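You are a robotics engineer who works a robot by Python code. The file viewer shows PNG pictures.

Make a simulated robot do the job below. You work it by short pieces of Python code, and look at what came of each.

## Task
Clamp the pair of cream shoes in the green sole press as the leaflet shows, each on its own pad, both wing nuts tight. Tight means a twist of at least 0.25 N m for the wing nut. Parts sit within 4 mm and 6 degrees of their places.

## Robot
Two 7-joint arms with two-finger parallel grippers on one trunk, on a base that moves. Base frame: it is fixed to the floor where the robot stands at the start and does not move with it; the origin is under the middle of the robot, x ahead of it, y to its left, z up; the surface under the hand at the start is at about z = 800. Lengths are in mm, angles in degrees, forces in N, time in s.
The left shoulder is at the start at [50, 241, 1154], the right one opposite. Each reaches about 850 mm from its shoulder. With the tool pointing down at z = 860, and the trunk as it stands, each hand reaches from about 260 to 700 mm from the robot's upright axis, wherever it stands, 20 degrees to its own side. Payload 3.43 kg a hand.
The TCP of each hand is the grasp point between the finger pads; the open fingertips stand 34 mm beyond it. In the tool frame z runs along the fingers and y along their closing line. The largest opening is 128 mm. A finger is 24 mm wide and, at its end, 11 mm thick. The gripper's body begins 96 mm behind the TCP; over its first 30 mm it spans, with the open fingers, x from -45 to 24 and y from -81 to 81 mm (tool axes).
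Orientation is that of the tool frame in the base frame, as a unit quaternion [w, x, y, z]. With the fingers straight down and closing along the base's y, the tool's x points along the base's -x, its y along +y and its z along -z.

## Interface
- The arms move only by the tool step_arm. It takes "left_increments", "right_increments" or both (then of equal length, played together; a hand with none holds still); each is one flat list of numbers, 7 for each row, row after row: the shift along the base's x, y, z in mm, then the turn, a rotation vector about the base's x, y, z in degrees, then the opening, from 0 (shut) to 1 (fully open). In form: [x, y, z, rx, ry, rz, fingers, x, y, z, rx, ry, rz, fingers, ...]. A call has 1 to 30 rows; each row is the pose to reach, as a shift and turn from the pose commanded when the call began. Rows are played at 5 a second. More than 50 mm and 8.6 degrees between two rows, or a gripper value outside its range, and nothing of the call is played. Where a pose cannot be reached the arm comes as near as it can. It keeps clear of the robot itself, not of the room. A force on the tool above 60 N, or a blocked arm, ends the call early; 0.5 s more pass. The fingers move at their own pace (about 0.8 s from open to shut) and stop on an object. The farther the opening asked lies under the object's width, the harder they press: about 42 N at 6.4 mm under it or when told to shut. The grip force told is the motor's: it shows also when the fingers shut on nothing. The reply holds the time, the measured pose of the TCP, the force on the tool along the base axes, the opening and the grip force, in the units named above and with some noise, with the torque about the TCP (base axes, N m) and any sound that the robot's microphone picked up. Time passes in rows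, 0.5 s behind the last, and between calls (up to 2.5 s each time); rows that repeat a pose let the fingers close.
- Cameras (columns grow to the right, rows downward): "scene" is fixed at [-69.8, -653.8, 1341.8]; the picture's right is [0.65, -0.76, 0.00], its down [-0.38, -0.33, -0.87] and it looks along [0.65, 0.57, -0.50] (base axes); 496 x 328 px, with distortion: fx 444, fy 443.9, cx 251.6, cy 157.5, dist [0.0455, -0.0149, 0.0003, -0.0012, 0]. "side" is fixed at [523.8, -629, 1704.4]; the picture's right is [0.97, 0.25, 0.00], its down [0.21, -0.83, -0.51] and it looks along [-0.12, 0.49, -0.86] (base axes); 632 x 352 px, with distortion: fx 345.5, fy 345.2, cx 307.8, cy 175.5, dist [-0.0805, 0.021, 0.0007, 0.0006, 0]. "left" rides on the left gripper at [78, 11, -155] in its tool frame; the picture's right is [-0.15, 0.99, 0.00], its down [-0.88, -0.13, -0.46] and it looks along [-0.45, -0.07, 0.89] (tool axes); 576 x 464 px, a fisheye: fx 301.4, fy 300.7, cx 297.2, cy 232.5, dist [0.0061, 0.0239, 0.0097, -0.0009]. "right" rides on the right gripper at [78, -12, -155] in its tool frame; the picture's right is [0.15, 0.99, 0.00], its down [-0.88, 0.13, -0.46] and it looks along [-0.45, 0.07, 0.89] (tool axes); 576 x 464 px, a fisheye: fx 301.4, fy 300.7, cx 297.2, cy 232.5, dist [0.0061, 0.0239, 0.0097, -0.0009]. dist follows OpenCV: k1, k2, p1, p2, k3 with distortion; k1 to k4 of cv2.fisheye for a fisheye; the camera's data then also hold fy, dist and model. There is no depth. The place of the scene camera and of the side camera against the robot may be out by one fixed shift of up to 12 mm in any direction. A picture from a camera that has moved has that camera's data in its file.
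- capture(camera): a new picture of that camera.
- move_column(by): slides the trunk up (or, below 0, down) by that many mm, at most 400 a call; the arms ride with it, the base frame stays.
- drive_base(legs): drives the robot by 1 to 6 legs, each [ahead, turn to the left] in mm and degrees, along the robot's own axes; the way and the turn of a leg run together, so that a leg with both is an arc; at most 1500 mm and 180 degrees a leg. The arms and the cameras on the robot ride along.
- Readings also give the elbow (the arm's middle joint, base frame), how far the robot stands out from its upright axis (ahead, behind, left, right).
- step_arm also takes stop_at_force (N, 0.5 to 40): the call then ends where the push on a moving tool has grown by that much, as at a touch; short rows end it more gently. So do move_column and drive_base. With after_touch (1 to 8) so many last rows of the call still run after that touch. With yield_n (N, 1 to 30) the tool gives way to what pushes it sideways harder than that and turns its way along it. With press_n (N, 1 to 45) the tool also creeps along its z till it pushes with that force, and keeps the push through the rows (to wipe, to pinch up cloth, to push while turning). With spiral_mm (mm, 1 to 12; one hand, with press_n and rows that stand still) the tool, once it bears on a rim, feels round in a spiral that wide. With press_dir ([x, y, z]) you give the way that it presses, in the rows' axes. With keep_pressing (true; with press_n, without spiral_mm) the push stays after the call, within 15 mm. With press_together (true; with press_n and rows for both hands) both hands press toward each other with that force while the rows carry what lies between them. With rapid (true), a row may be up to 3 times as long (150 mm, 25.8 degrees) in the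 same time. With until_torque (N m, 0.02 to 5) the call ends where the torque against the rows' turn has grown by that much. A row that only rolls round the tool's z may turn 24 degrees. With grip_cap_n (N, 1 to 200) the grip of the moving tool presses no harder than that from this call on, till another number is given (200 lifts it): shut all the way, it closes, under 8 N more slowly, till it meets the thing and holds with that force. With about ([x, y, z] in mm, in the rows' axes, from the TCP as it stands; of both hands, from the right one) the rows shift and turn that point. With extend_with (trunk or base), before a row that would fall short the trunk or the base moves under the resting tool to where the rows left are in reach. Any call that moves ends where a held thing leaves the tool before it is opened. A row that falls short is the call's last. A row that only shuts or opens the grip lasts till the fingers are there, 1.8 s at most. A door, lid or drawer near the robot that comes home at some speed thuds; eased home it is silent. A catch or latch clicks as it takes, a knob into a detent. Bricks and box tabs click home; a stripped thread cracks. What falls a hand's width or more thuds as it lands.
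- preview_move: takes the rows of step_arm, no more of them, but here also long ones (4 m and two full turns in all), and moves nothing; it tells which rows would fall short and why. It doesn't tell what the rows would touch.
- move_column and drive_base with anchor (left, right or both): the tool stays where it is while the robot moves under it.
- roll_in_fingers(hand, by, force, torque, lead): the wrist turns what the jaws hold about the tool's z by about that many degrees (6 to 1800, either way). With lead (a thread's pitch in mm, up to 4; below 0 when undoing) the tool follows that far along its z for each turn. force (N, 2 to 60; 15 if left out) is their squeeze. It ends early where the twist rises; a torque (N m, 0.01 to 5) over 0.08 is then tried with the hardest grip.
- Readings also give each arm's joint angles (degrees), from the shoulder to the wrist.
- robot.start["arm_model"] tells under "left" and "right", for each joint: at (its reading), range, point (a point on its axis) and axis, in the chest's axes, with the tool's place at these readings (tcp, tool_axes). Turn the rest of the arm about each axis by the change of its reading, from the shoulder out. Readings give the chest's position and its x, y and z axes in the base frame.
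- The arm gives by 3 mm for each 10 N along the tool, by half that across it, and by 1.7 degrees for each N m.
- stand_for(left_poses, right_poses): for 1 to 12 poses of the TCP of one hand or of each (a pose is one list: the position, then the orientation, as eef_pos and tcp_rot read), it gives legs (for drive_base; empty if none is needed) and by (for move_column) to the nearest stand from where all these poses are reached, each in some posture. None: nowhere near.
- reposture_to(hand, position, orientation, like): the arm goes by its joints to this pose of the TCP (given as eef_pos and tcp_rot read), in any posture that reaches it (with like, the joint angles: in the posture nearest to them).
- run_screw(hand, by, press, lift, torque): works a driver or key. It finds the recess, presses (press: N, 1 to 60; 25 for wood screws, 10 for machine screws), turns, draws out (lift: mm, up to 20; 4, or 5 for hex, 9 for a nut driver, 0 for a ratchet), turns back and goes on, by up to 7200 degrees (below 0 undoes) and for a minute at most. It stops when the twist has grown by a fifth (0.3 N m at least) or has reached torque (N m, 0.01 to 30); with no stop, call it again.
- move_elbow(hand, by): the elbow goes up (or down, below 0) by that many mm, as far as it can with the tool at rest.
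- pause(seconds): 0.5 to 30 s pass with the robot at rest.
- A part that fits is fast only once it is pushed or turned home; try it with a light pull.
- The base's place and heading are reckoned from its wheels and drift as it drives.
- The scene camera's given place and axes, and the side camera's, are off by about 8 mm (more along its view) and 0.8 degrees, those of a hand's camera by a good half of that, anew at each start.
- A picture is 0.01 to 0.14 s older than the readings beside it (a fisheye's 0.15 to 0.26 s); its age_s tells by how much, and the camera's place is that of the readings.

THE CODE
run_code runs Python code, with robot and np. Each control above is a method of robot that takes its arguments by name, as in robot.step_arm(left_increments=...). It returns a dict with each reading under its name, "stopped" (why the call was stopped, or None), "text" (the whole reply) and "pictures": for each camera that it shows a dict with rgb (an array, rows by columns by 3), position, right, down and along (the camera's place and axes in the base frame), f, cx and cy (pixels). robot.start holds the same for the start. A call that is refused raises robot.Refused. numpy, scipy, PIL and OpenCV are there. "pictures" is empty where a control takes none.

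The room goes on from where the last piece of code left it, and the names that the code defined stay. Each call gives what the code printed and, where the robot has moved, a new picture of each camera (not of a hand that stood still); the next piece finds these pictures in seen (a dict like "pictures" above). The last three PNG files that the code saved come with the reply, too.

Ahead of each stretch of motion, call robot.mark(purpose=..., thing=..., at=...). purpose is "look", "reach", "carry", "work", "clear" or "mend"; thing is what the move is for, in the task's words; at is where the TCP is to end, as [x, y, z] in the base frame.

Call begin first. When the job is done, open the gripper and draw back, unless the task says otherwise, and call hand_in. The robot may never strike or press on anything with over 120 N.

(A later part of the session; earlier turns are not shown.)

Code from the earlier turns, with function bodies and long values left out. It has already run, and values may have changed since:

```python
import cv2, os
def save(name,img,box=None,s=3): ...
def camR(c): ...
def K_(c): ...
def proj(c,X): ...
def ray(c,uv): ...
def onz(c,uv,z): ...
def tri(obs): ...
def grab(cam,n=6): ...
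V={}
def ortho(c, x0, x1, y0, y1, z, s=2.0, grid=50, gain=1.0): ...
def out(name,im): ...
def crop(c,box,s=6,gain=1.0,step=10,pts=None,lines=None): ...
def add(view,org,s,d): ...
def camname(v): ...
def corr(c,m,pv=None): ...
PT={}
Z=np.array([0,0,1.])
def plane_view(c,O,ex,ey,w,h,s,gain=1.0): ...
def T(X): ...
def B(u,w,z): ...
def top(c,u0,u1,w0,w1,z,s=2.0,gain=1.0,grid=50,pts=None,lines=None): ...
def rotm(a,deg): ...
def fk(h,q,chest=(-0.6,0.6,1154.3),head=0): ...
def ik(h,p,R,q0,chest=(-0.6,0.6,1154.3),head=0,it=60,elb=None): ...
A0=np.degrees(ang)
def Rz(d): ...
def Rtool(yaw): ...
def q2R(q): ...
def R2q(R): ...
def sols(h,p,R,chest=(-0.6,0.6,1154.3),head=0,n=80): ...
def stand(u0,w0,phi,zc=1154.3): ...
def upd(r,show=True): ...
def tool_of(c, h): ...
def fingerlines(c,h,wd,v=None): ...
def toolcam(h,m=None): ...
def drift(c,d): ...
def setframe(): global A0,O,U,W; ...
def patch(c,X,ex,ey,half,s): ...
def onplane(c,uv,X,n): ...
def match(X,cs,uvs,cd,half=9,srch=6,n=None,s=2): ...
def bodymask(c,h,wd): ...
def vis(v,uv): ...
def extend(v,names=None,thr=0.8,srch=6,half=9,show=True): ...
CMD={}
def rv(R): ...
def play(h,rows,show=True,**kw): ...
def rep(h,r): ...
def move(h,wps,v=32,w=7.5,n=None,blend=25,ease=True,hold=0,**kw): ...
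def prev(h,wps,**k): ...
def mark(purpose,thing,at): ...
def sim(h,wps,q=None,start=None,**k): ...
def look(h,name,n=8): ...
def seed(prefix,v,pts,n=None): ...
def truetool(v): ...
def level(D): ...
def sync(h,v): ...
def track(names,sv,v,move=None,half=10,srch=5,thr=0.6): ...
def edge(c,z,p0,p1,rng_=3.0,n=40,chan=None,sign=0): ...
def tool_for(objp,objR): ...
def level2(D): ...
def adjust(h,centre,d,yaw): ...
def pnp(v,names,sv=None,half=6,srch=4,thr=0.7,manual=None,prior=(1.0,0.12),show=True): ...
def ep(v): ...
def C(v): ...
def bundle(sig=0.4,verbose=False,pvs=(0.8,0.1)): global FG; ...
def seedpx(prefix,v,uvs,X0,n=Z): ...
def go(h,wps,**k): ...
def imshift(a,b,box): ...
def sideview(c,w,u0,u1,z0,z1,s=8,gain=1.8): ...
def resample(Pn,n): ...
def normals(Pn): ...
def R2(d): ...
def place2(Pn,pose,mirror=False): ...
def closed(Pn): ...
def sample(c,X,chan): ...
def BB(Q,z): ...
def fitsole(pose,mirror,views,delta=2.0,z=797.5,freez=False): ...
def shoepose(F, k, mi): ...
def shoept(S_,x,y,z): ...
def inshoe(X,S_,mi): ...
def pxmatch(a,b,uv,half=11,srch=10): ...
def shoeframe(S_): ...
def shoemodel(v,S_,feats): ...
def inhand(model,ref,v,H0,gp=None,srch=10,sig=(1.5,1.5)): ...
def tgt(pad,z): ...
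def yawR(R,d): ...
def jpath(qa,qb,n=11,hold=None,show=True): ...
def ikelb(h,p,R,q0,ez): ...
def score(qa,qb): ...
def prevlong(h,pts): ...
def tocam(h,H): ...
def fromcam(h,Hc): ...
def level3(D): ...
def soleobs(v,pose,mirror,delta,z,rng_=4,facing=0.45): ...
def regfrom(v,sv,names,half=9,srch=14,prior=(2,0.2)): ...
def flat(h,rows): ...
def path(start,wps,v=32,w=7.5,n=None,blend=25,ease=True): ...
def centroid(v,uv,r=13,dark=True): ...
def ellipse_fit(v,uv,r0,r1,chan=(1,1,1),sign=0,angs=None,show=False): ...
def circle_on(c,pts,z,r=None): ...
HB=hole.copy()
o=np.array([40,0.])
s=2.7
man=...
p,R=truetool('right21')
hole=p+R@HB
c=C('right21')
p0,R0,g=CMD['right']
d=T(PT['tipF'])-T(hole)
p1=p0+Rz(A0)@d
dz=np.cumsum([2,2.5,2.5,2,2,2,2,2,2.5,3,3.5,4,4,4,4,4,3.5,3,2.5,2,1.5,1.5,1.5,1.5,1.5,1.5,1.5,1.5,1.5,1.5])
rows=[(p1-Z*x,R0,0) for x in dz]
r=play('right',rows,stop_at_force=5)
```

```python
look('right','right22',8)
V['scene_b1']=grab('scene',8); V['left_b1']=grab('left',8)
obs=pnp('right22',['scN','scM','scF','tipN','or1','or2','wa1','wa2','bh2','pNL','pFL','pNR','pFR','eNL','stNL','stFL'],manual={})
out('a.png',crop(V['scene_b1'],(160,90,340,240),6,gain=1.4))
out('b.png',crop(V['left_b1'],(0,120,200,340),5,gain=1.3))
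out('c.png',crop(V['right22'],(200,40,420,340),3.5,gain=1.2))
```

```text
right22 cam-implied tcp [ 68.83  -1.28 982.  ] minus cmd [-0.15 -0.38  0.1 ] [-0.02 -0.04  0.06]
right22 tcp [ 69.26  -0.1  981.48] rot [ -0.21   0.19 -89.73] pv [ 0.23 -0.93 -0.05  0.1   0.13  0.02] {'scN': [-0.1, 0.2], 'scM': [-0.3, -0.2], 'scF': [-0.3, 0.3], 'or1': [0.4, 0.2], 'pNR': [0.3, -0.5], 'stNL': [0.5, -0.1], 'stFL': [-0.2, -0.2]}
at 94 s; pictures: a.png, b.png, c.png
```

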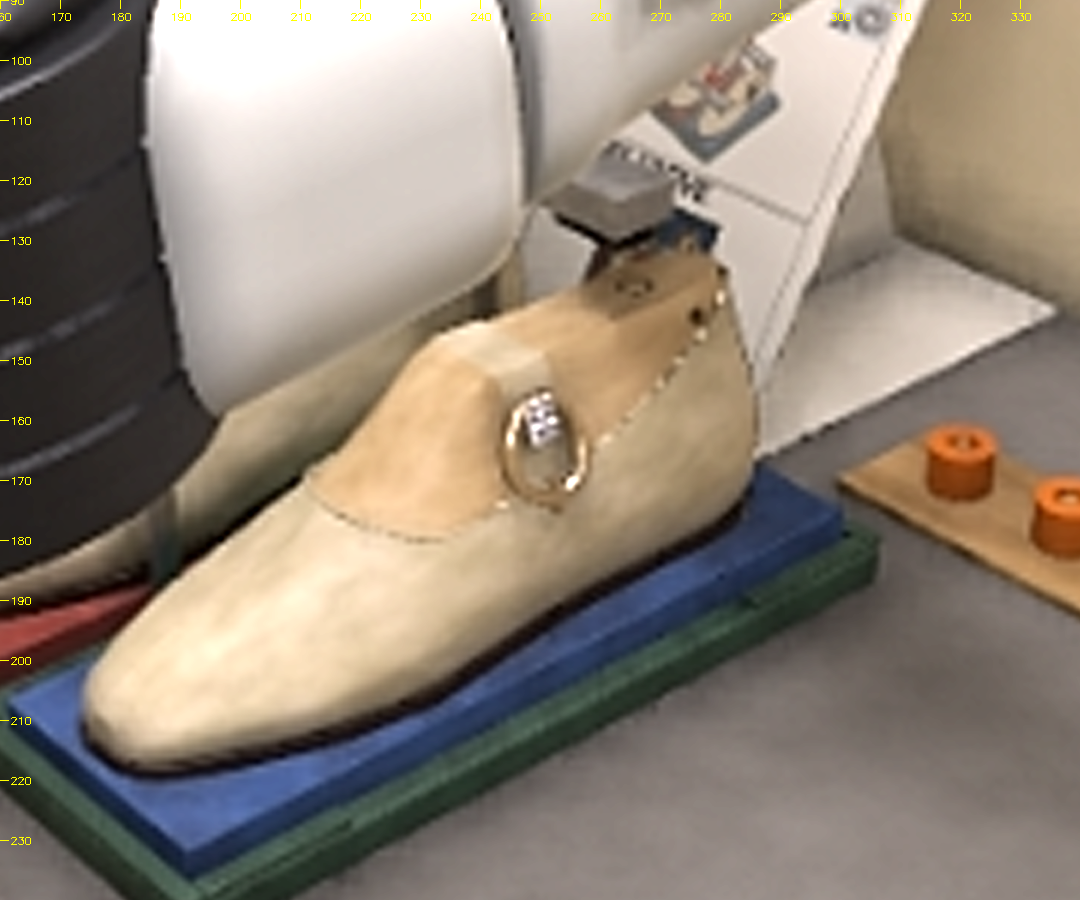

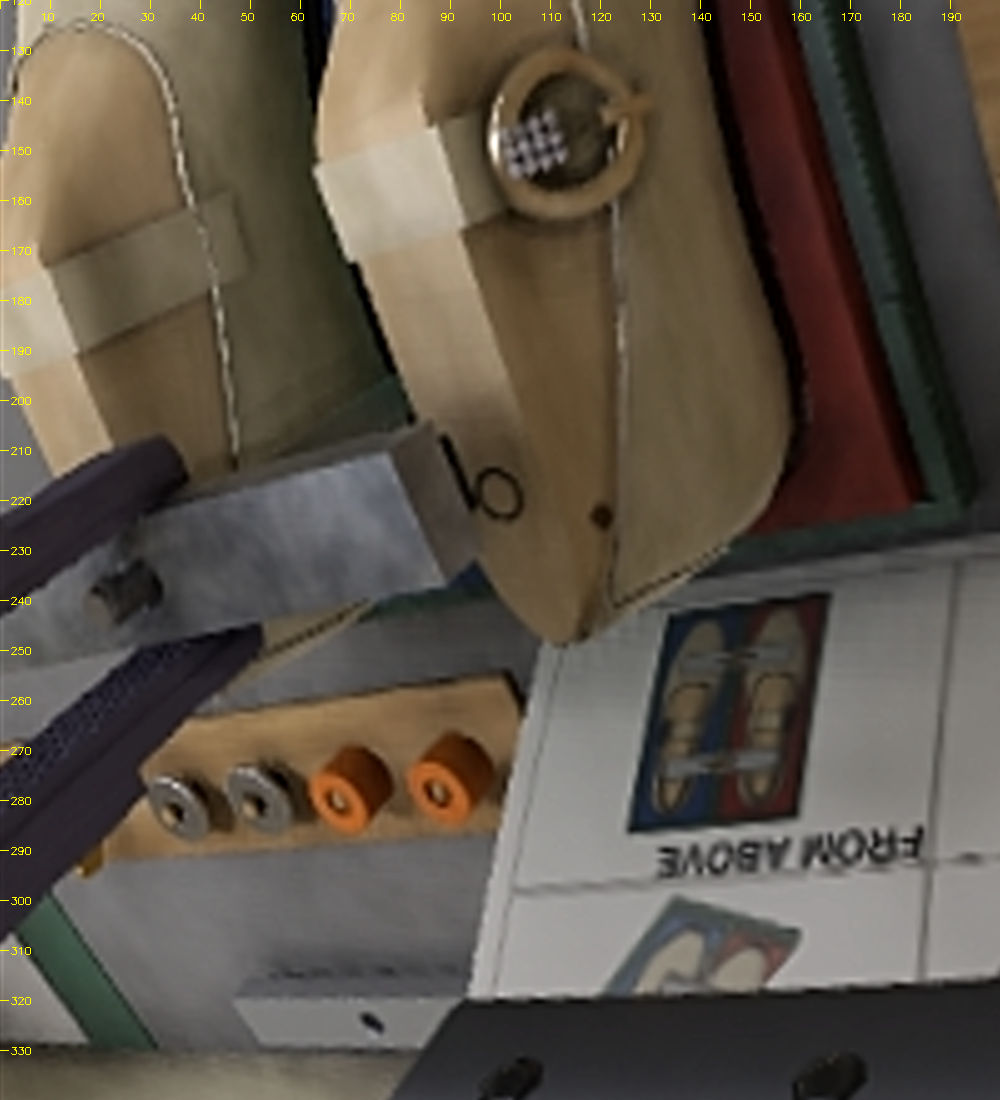

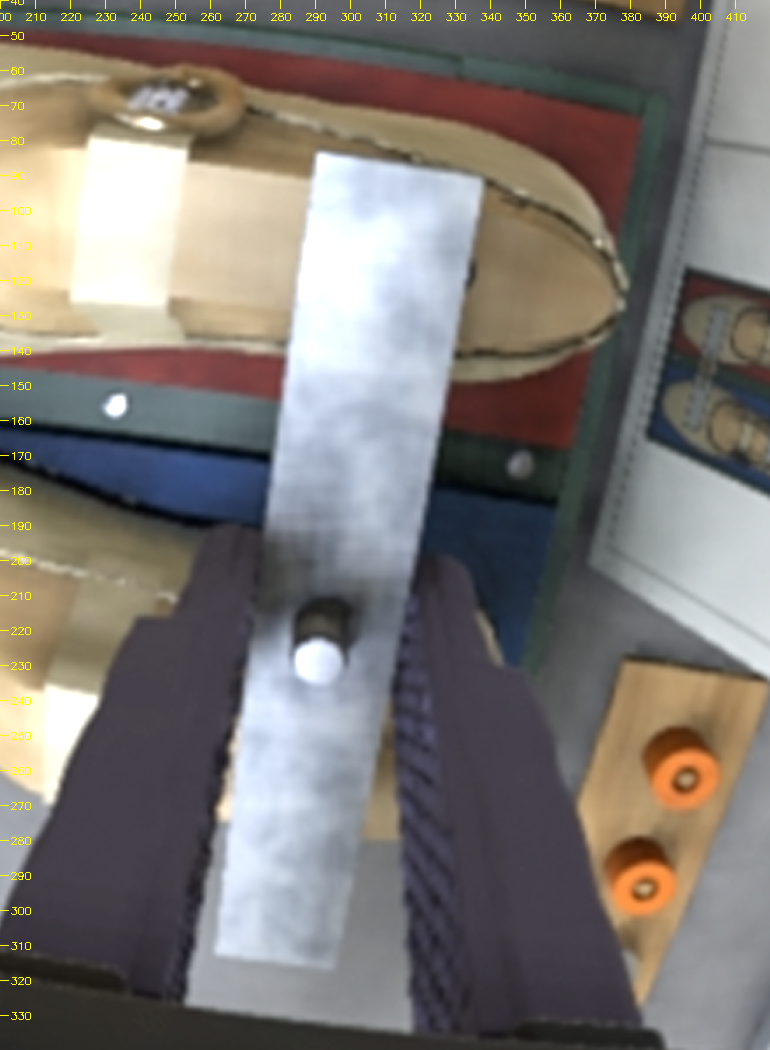

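```python
c=C('right22'); p,R=truetool('right22'); hole=p+R@HB
print('hole',T(hole),'tip',T(PT['tipF']),'proj tip',proj(c,PT['tipF']),'proj hole',proj(c,hole))
pts=ellipse_fit('right22',(291.3,228.6),4,9.5,sign=-1)
X,r_,e=circle_on(c,pts,974.7); print('tip by circle',T(X),r_,e)
def circ(X,r,n=40): 
    a=np.linspace(0,2*np.pi,n); return np.array(X)+r*np.c_[np.cos(a),np.sin(a),0*a]
out('a.png',crop(c,(270,195,315,245),18,gain=1.1,lines=[proj(c,circ(hole,5.8)),proj(c,circ(PT['tipF'],4.25))],pts=pts))
out('b.png',crop(c,(270,195,315,245),18,gain=1.1))
r=robot.pause(seconds=0.5) if False else None
```

```text
hole [ 68.68234263   0.49739518 961.7244944 ] tip [ 68.51990709   0.03886997 974.71071923] proj tip [[292.19319752 229.12089716]] proj hole [[293.15505044 219.28592677]]
tip by circle [ 67.7386627    0.00446528 974.7       ] 4.039738843823857 0.06961776680318676
at 94 s; pictures: a.png, b.png
```

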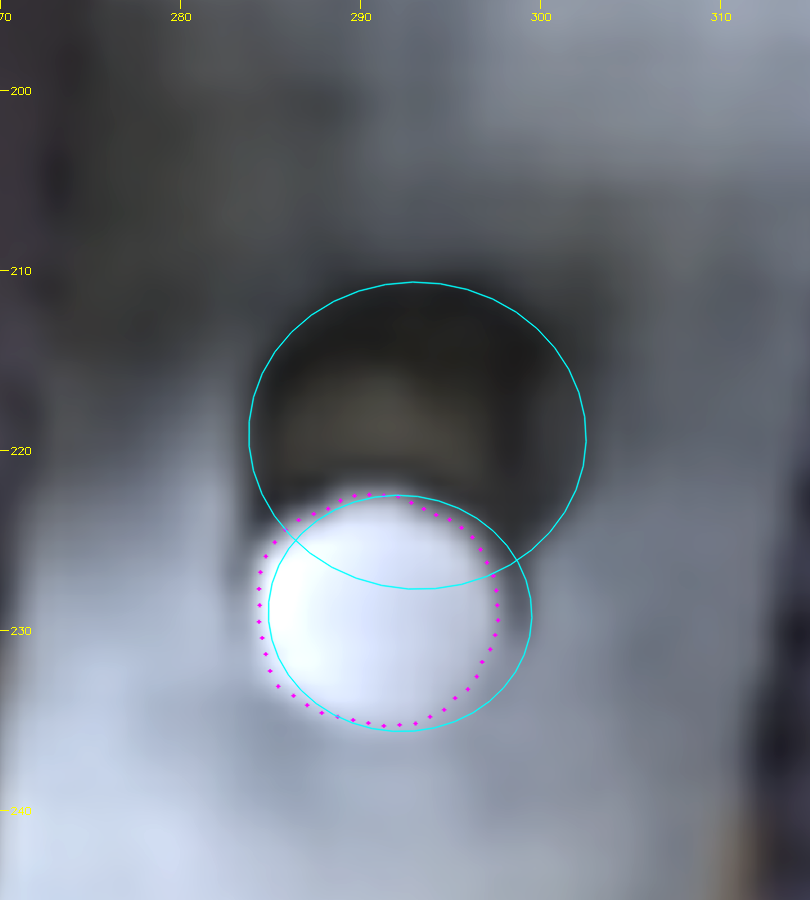

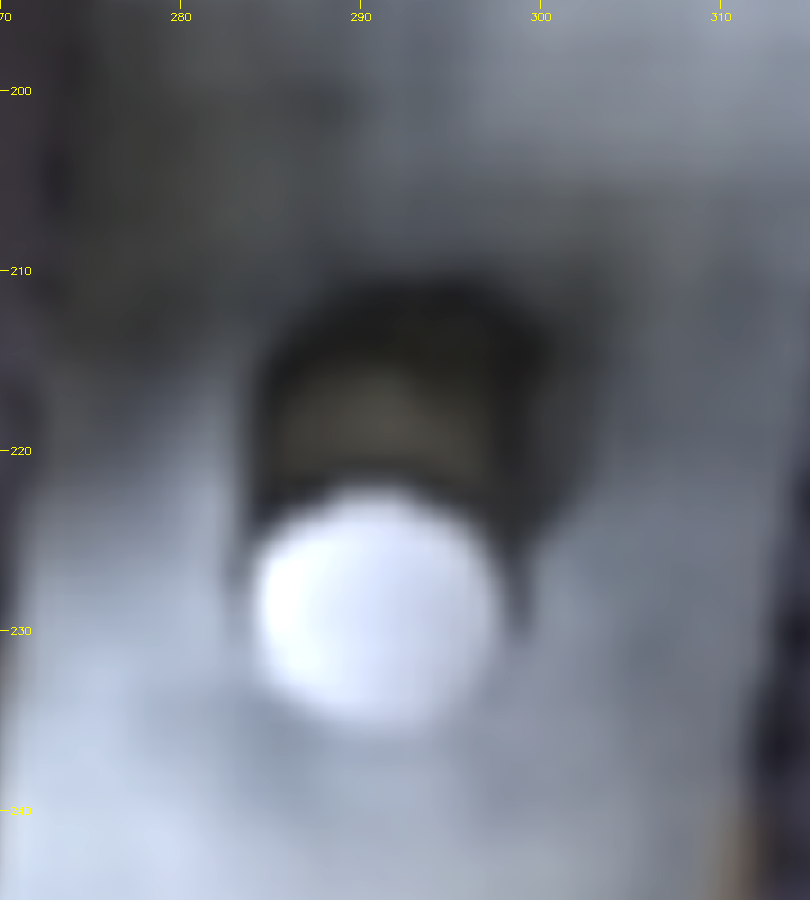

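```python
p0,R0,g=CMD['right']
p1=p0+Rz(A0)@np.array([-0.9,-0.45,0])
dz=np.cumsum([-0.3,0.5,1.2,1.5,2,2.5,2.5,2.5,2,1.5,1.5,1.5,1.3,1.3,1.3,1.3,1.3,1.3,1.3,1.3,1.3])
rows=[(p1-Z*x,R0,0) for x in dz]
print(dz[-1])
r=play('right',rows,stop_at_force=6)
look('right','right23',8); V['scene_b1']=grab('scene',8); V['left_b1']=grab('left',8)
out('a.png',crop(V['scene_b1'],(160,90,340,240),6,gain=1.4))
out('b.png',crop(V['left_b1'],(0,120,200,340),5,gain=1.3))
out('c.png',crop(V['right23'],(200,40,420,340),3.5,gain=1.2))
```

```text
30.600000000000005
t 95.2 right tcp [ 68.7  -0.1 982.9] rot [ -0.3   0.2 -89.8] F [-0.1 -0.8  1.7] M [-0.03 -0.02  0.01] w 25.7 gf 42.2
   q [96.5, 23.4, -88.2, 84.1, -84.4, 95.1, -6.8] elbow [  13. -296. 1190.] chest z 1157.4 stopped stopped in row 6 (right hand): the force on the tool changed by as much as was asked; the commanded pose now lies on the row's line, as far along as the tool got ["right joints allow a turn about the tool's z of: [180.0, -160.0]", "stopped in row 6 (right hand): the force on the tool changed by as much as was asked; the commanded pose now lies on the row's line, as far along as the tool got"]
right23 cam-implied tcp [ 68.9   -0.82 982.28] minus cmd [ 0.23 -0.68 -0.62] [ 0.03 -0.23  0.1 ]
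at 95 s; pictures: scene, side, a.png, b.png, c.png
```

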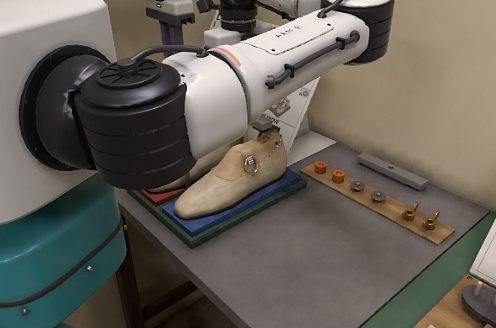

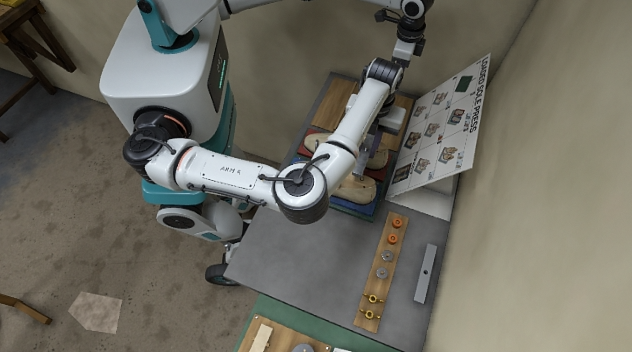

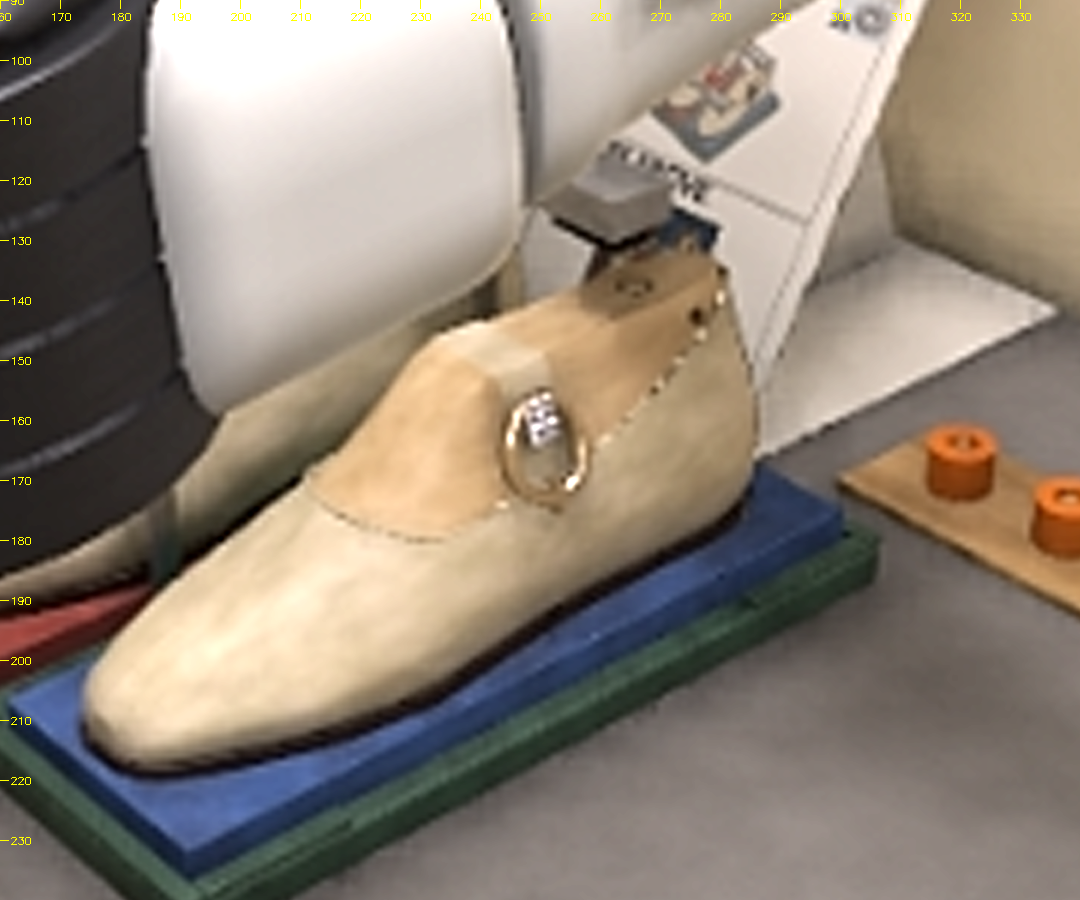

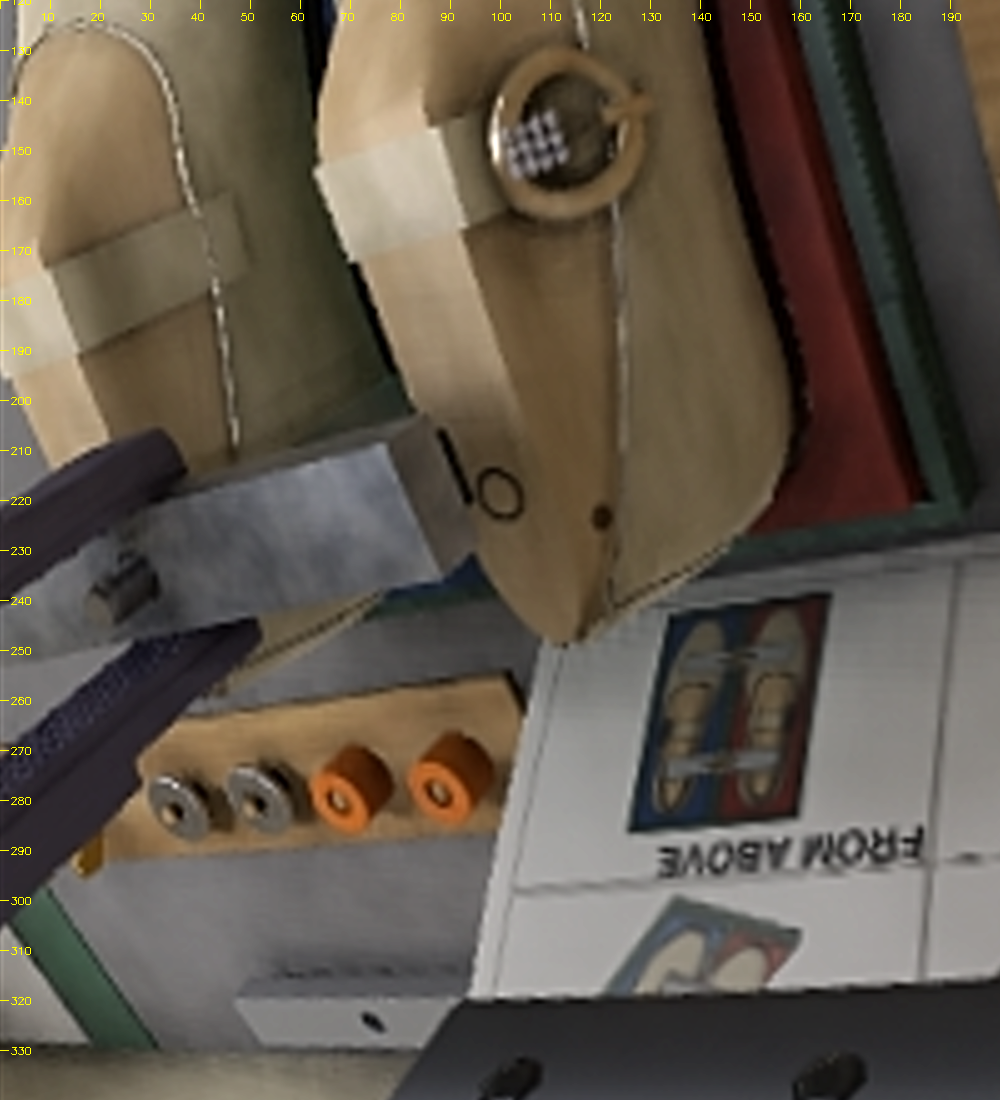

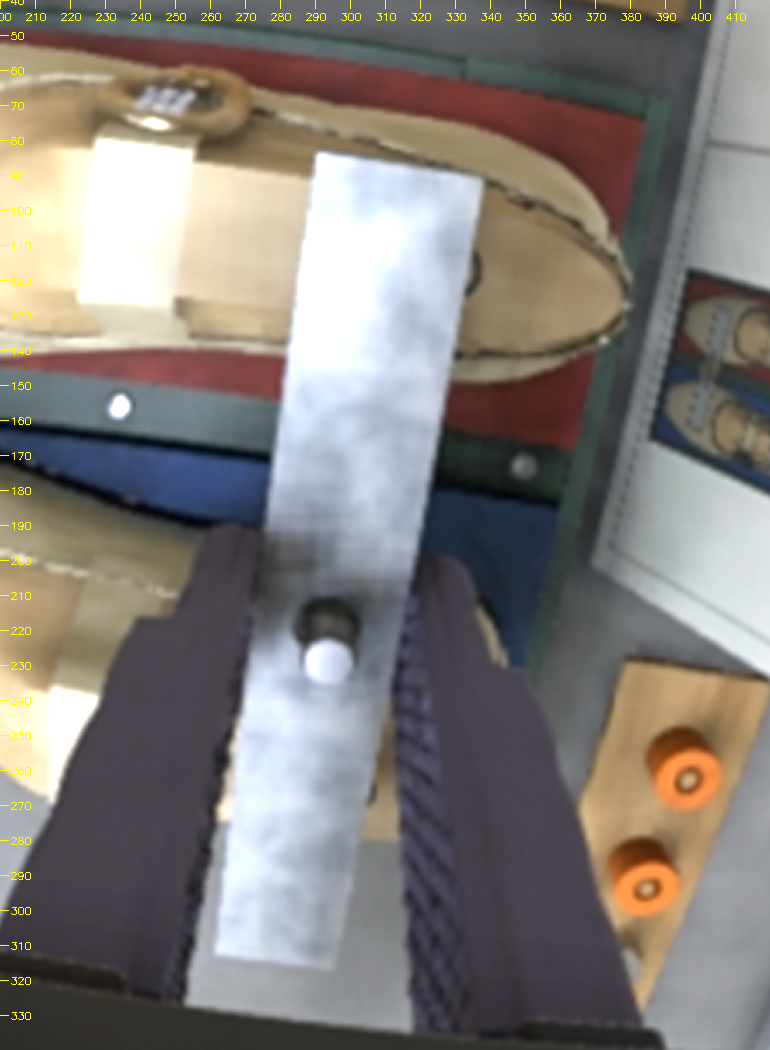

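```python
obs=pnp('right23',['scN','scM','scF','tipN','or1','or2','wa1','wa2','bh2','pNL','pFL','pNR','pFR','eNL','stNL','stFL'],manual={})
def studoff(v,uv,ztip,Hc,show=True,r0=4,r1=9.5):
    c=C(v); p,R=truetool(v); hole=p+R@Hc
    pts=ellipse_fit(v,uv,r0,r1,sign=-1)
    X,r_,e=circle_on(c,pts,ztip); print(v,'hole',np.round(T(hole),2),'tip',np.round(T(X),2),'r',round(r_,2),'stud-hole',np.round(T(X)-T(hole),2))
    return c,hole,X,pts
c,hole,X,pts=studoff('right22',(291.3,228.6),974.7,HB)
c,hole,X,pts=studoff('right23',(293.8,228.6),974.7,HB)
out('a.png',crop(c,(270,195,315,245),18,gain=1.1,lines=[proj(c,circ(hole,5.8))],pts=pts))
out('b.png',crop(c,(270,195,315,245),18,gain=1.8))
```

```text
right23 tcp [ 67.86  -0.08 981.82] rot [ -0.01   0.12 -89.71] pv [-0.99 -0.81  0.    0.07  0.02 -0.  ] {'scN': [0.0, 0.0], 'scM': [-0.4, -0.2], 'scF': [-0.7, 0.1], 'or1': [0.1, 0.1], 'pNR': [0.3, -0.1], 'stNL': [0.5, -0.1]}
right22 hole [ 68.68   0.5  961.72] tip [ 67.74   0.   974.7 ] r 4.04 stud-hole [-0.94 -0.49 12.98]
right23 hole [ 67.34   0.55 962.07] tip [ 68.02   0.11 974.7 ] r 4.02 stud-hole [ 0.68 -0.45 12.63]
at 95 s; pictures: a.png, b.png
```

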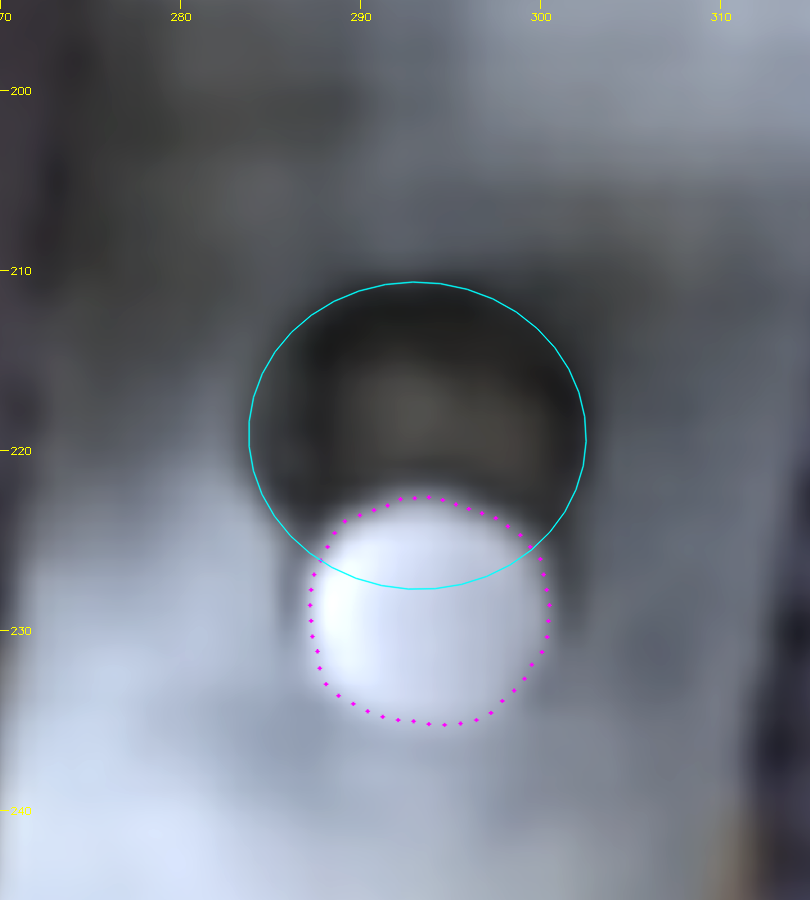

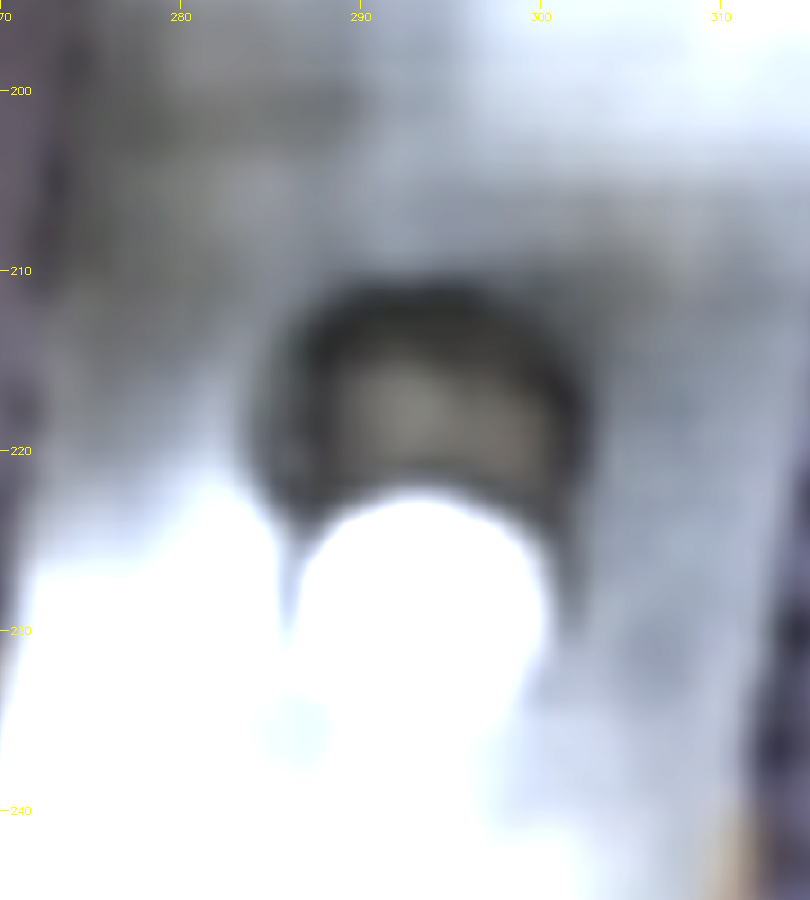

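```python
p0,R0,g=CMD['right']
p1=p0+Rz(A0)@np.array([0.65,-0.6,0])
dz=np.cumsum([-0.3,0.5,1.0,1.2,1.5,2.5,2.5,2.5,2,1.5,1.5,1.5,1.3,1.3,1.3,1.3,1.3,1.3,1.3,1.3,1.3])
rows=[(p1-Z*x,R0,0) for x in dz]
r=play('right',rows,stop_at_force=6)
look('right','right24',8); V['scene_b1']=grab('scene',8); V['left_b1']=grab('left',8)
out('a.png',crop(V['scene_b1'],(160,90,340,240),6,gain=1.4))
out('b.png',crop(V['left_b1'],(0,120,200,340),5,gain=1.3))
out('c.png',crop(V['right24'],(200,40,420,340),3.5,gain=1.2))
```

```text
t 96.9 right tcp [ 71.7  -3.1 982.9] rot [ -0.3   0.2 -89.8] F [-0.5 -0.2  0.9] M [-0.    0.03 -0.02] w 25.7 gf 41.7
   q [96.4, 23.7, -88.1, 84.0, -84.4, 95.1, -7.1] elbow [  19. -297. 1191.] chest z 1157.4 stopped stopped in row 6 (right hand): the force on the tool changed by as much as was asked; the commanded pose now lies on the row's line, as far along as the tool got ["right joints allow a turn about the tool's z of: [180.0, -160.0]", "stopped in row 6 (right hand): the force on the tool changed by as much as was asked; the commanded pose now lies on the row's line, as far along as the tool got"]
right24 cam-implied tcp [ 69.07  -0.99 982.12] minus cmd [-2.63  2.06 -0.78] [ 0.04 -0.06  0.1 ]
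at 97 s; pictures: scene, side, a.png, b.png, c.png
```

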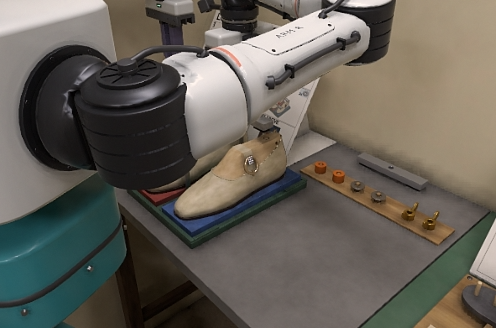

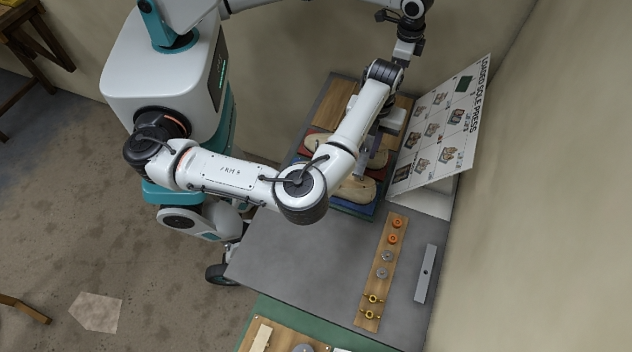

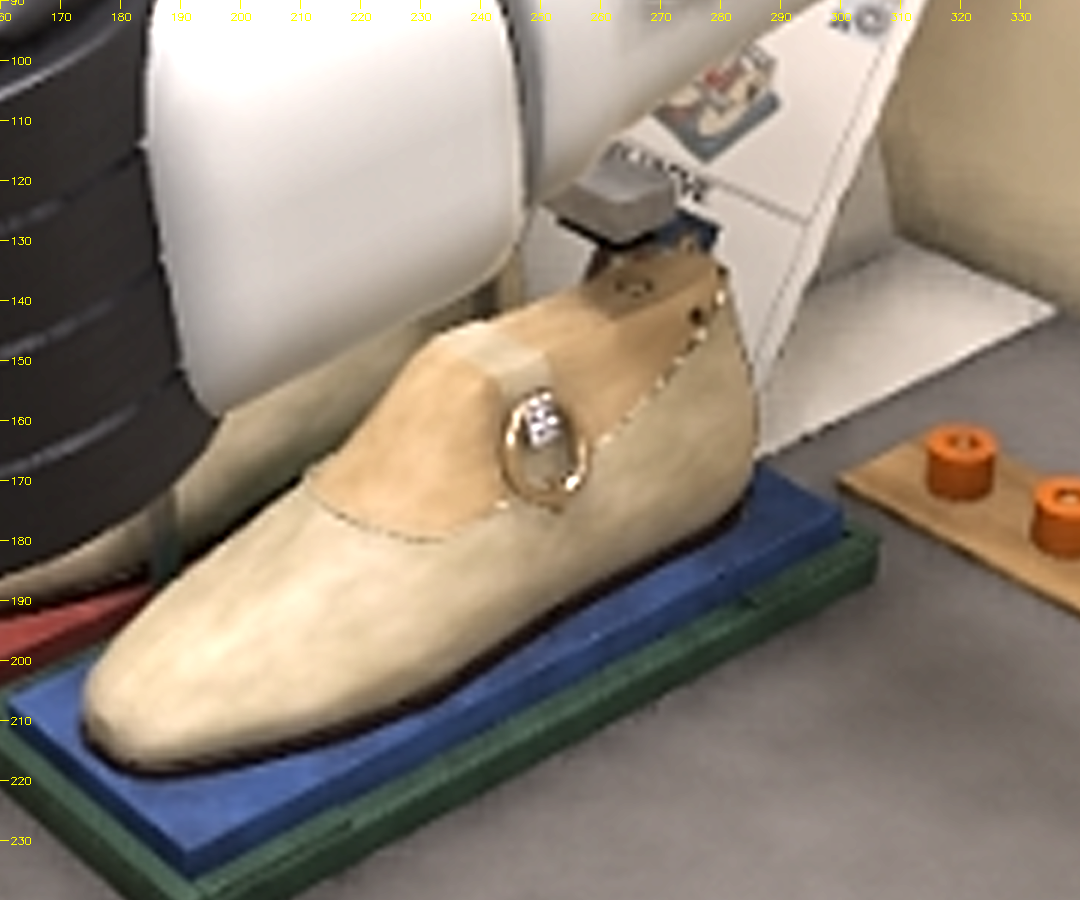

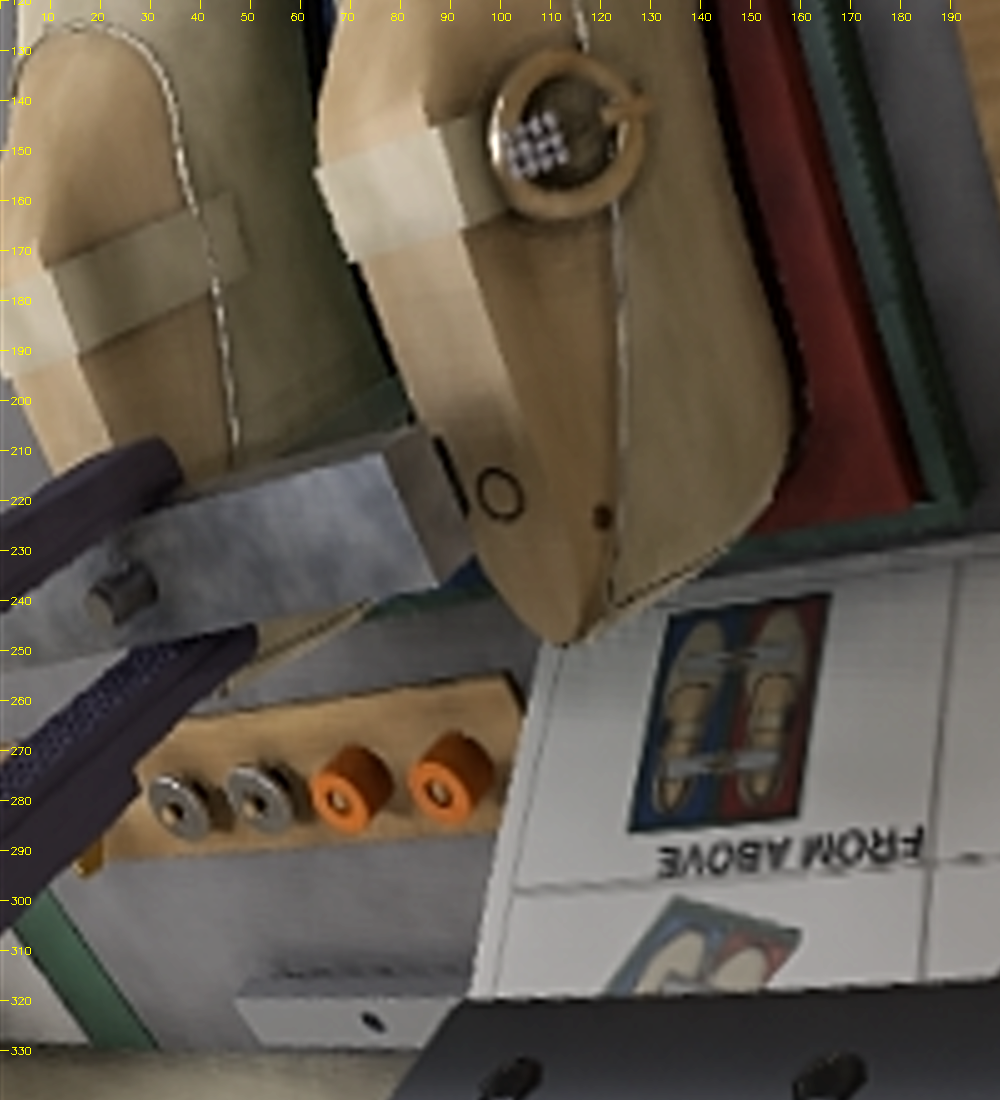

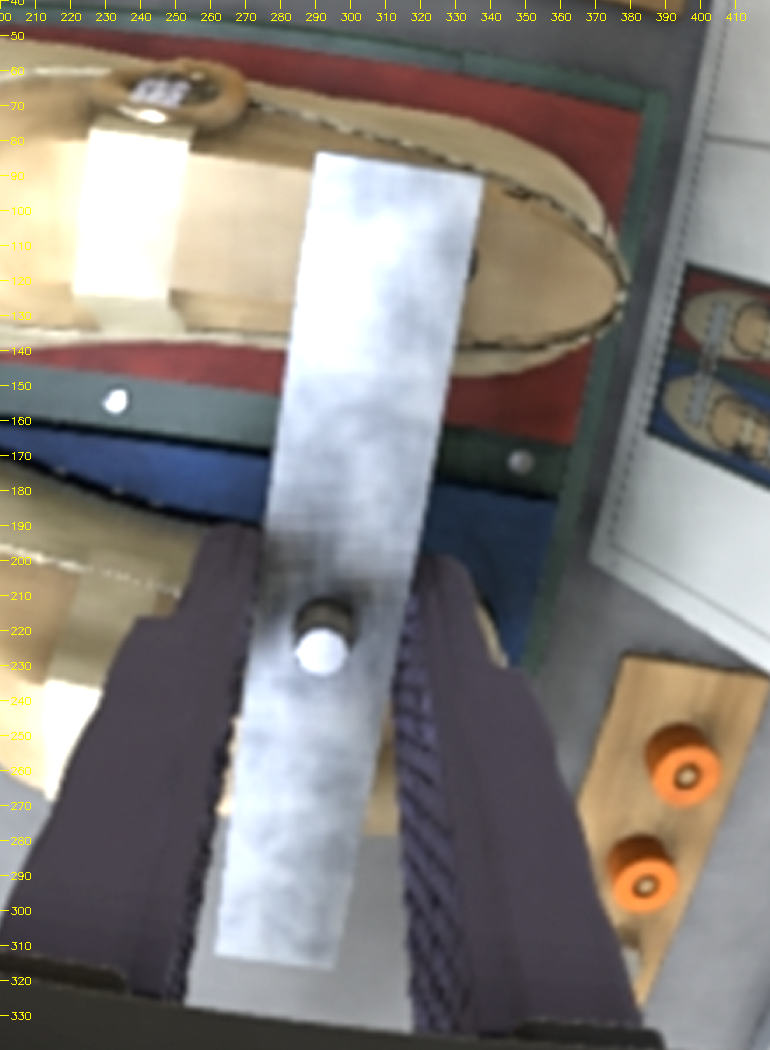

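```python
obs=pnp('right24',['scN','scM','scF','tipN','or1','or2','wa1','wa2','bh2','pNL','pFL','pNR','pFR','eNL','stNL','stFL'],manual={})
c,hole,X,pts=studoff('right24',(292.3,226.0),974.7,HB)
print([k for k in V])
ims=[]
for v in V:
    try: c=C(v)
    except Exception as e: continue
    X=B(68.5,0,947); d=X-c['position']; 
    if vis(v,proj(c,X)[0]): print(v,np.round(np.linalg.norm(d)),np.round(np.degrees(np.arcsin(-d[2]/np.linalg.norm(d)))),np.round(proj(c,X)[0]))
```

```text
right24 tcp [ 69.13  -1.29 982.25] rot [ -0.15   0.17 -89.74] pv [-0.12  0.28  0.02 -0.02  0.05  0.04] {'scN': [0.1, 0.4], 'scM': [-0.1, -0.1], 'scF': [-0.4, 0.3], 'or1': [0.1, 0.0], 'pNR': [-0.1, -0.6], 'stNL': [0.4, -0.1]}
right24 hole [ 68.57  -0.68 962.5 ] tip [ 67.97   0.34 974.7 ] r 4.03 stud-hole [-0.6   1.02 12.2 ]
['scene0', 'side0', 'left0', 'right0', 'scene0h', 'side0h', 'left0h', 'left1', 'right1', 'side1', 'scene1', 'left2', 'left3', 'left4', 'left5', 'side2', 'scene2', 'left6', 'left7', 'left8', 'left9', 'right2', 'left10', 'right3', 'left11', 'left12', 'scene3', 'left13', 'right4', 'right5', 'right6', 'right7', 'tmp', 'right8', 'right9', 'right10', 'left14', 'right11', 'left15', 'right12', 'left16', 'right13', 'right14', 'right15', 'right16', 'right17', 'right18', 'right19', 'scene4', 'side4', 'left17', 'right20', 'right21', 'left18', 'right22', 'scene_b1', 'left_b1', 'right23', 'right24']
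scene0 906.0 25.0 [241. 116.]
side0 934.0 55.0 [365. 153.]
left0 421.0 60.0 [229. 235.]
scene0h 906.0 25.0 [241. 116.]
side0h 934.0 55.0 [365. 153.]
left0h 421.0 60.0 [229. 235.]
right1 482.0 49.0 [376. 295.]
side1 934.0 55.0 [365. 153.]
scene1 906.0 25.0 [241. 116.]
side2 934.0 55.0 [365. 153.]
scene2 906.0 25.0 [241. 116.]
left9 283.0 61.0 [322. 236.]
right2 482.0 49.0 [377. 295.]
scene3 906.0 25.0 [241. 116.]
left13 351.0 37.0 [ 40. 228.]
right7 376.0 42.0 [460. 296.]
right9 257.0 71.0 [373. 160.]
right10 115.0 44.0 [482. 260.]
left14 352.0 37.0 [ 37. 228.]
right11 110.0 42.0 [487. 268.]
left15 351.0 37.0 [ 37. 227.]
right12 109.0 43.0 [487. 268.]
left16 351.0 37.0 [ 37. 227.]
right16 107.0 51.0 [122. 203.]
right17 101.0 46.0 [108. 224.]
right18 102.0 46.0 [107. 224.]
scene4 906.0 25.0 [241. 116.]
side4 934.0 55.0 [365. 153.]
left17 351.0 37.0 [ 37. 227.]
right21 240.0 71.0 [295. 190.]
left18 350.0 37.0 [ 37. 227.]
right22 200.0 67.0 [293. 211.]
scene_b1 906.0 25.0 [241. 116.]
left_b1 351.0 37.0 [ 37. 227.]
right23 200.0 67.0 [295. 211.]
right24 200.0 68.0 [294. 209.]
at 97 s; pictures: none, as the robot has not moved
```

```python
ims=[]
for v in ['right10','right11','right16','right17']:
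    c=C(v)
    # unwrap: plane through the stud axis facing the camera
    X=B(68.2,0,975); d=X-c['position']; d[2]=0; d/=np.linalg.norm(d); e=np.cross(d,Z)
    im=plane_view(c,X+Z*10-e*15,e,-Z,30,90,9,1.6)
    for z in range(900,985,10):
        y=int((985-z)*9); cv2.line(im,(0,y),(15,y),(255,255,0),1); cv2.putText(im,str(z),(16,y+4),0,0.4,(255,255,0),1)
    for x in (-5,5): cv2.line(im,(int((15+x)*9),0),(int((15+x)*9),30),(0,255,255),1)
    ims.append(im)
out('a.png',np.hstack(ims))
```

```text
at 97 s; pictures: a.png
```

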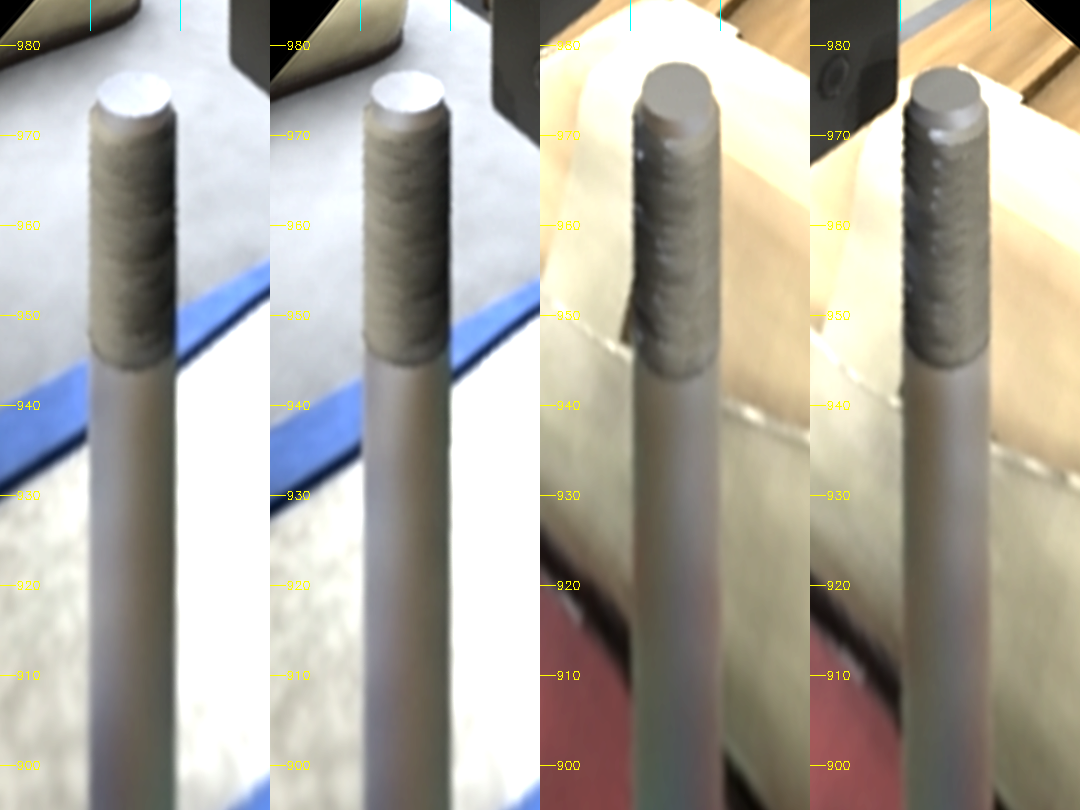

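```python
mark('work','bar',B(68.6,-0.5,960))
p0,R0,g=CMD['right']
r=play('right',[(p0,R0,0)]*5,press_n=7,spiral_mm=2.5)
print(r['text'][:900])
look('right','right25',8); V['scene_b1']=grab('scene',8); V['left_b1']=grab('left',8)
out('a.png',crop(V['scene_b1'],(160,90,340,240),6,gain=1.4))
out('b.png',crop(V['left_b1'],(0,120,200,340),5,gain=1.3))
out('c.png',crop(V['right25'],(200,40,420,340),3.5,gain=1.2))
```

```text
t 115.6 right tcp [ 68.4  -1.  959.6] rot [ -0.8   0.6 -88.9] F [1.9 0.1 5.7] M [ 0.08 -0.15 -0.09] w 25.7 gf 41.4
   q [93.7, 23.7, -88.4, 84.1, -86.1, 93.6, -8.2] elbow [  16. -298. 1176.] chest z 1157.5 stopped None ["right joints allow a turn about the tool's z of: [180.0, -160.0]", 'the right tool went since the first touch: [0.4, -0.1, 0.0]']
clock: 115.6
left_eef_pos: [585.2, 168.5, 998.7]
left_tcp_rot: [0.003, 0.066, 0.998, 0.002]
left_force: [-0.2, -0.2, 0.2]
left_mean force: [-0.06, -0.01, 0.0]
left_moment: [-0.03, -0.03, -0.03]
left_gripper_width: 19.5
left_gripper_force: 0.1
left_joint angles: [98.7, 12.9, -91.7, 47.6, 95.8, -95.7, 12.9]
left_elbow: [297.1, 253.1, 1197.9]
right_eef_pos: [537.0, -82.3, 959.6]
right_tcp_rot: [-0.005, 0.748, 0.664, -0.006]
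right_force: [1.9, -0.2, 5.7]
right_mean force: [0.3, 0.54, 4.2]
right_moment: [0.06, -0.16, -0.09]
right_gripper_width: 25.7
right_gripper_force: 41.4
right_joint angles: [93.7, 23.7, -88.4, 84.1, -86.1, 93.6, -8.2]
right_elbow: [444.8, -369.3, 1176.2]
right joints allow a turn about the tool's z of: [180.0, -160.0]
the right tool went since the first touch: [0.4, -0.1, 0.0]
trunk travel left (down, up): [-328.0, 73.0]
robot x, y, heading: [26.7, -116.7, 14.5]
stands ou
right25 cam-implied tcp [ 66.9   -3.44 959.64] minus cmd [-1.49 -2.46  0.04] [-0.   -0.07  0.11]
at 116 s; pictures: scene, right, side, a.png, b.png, c.png
```

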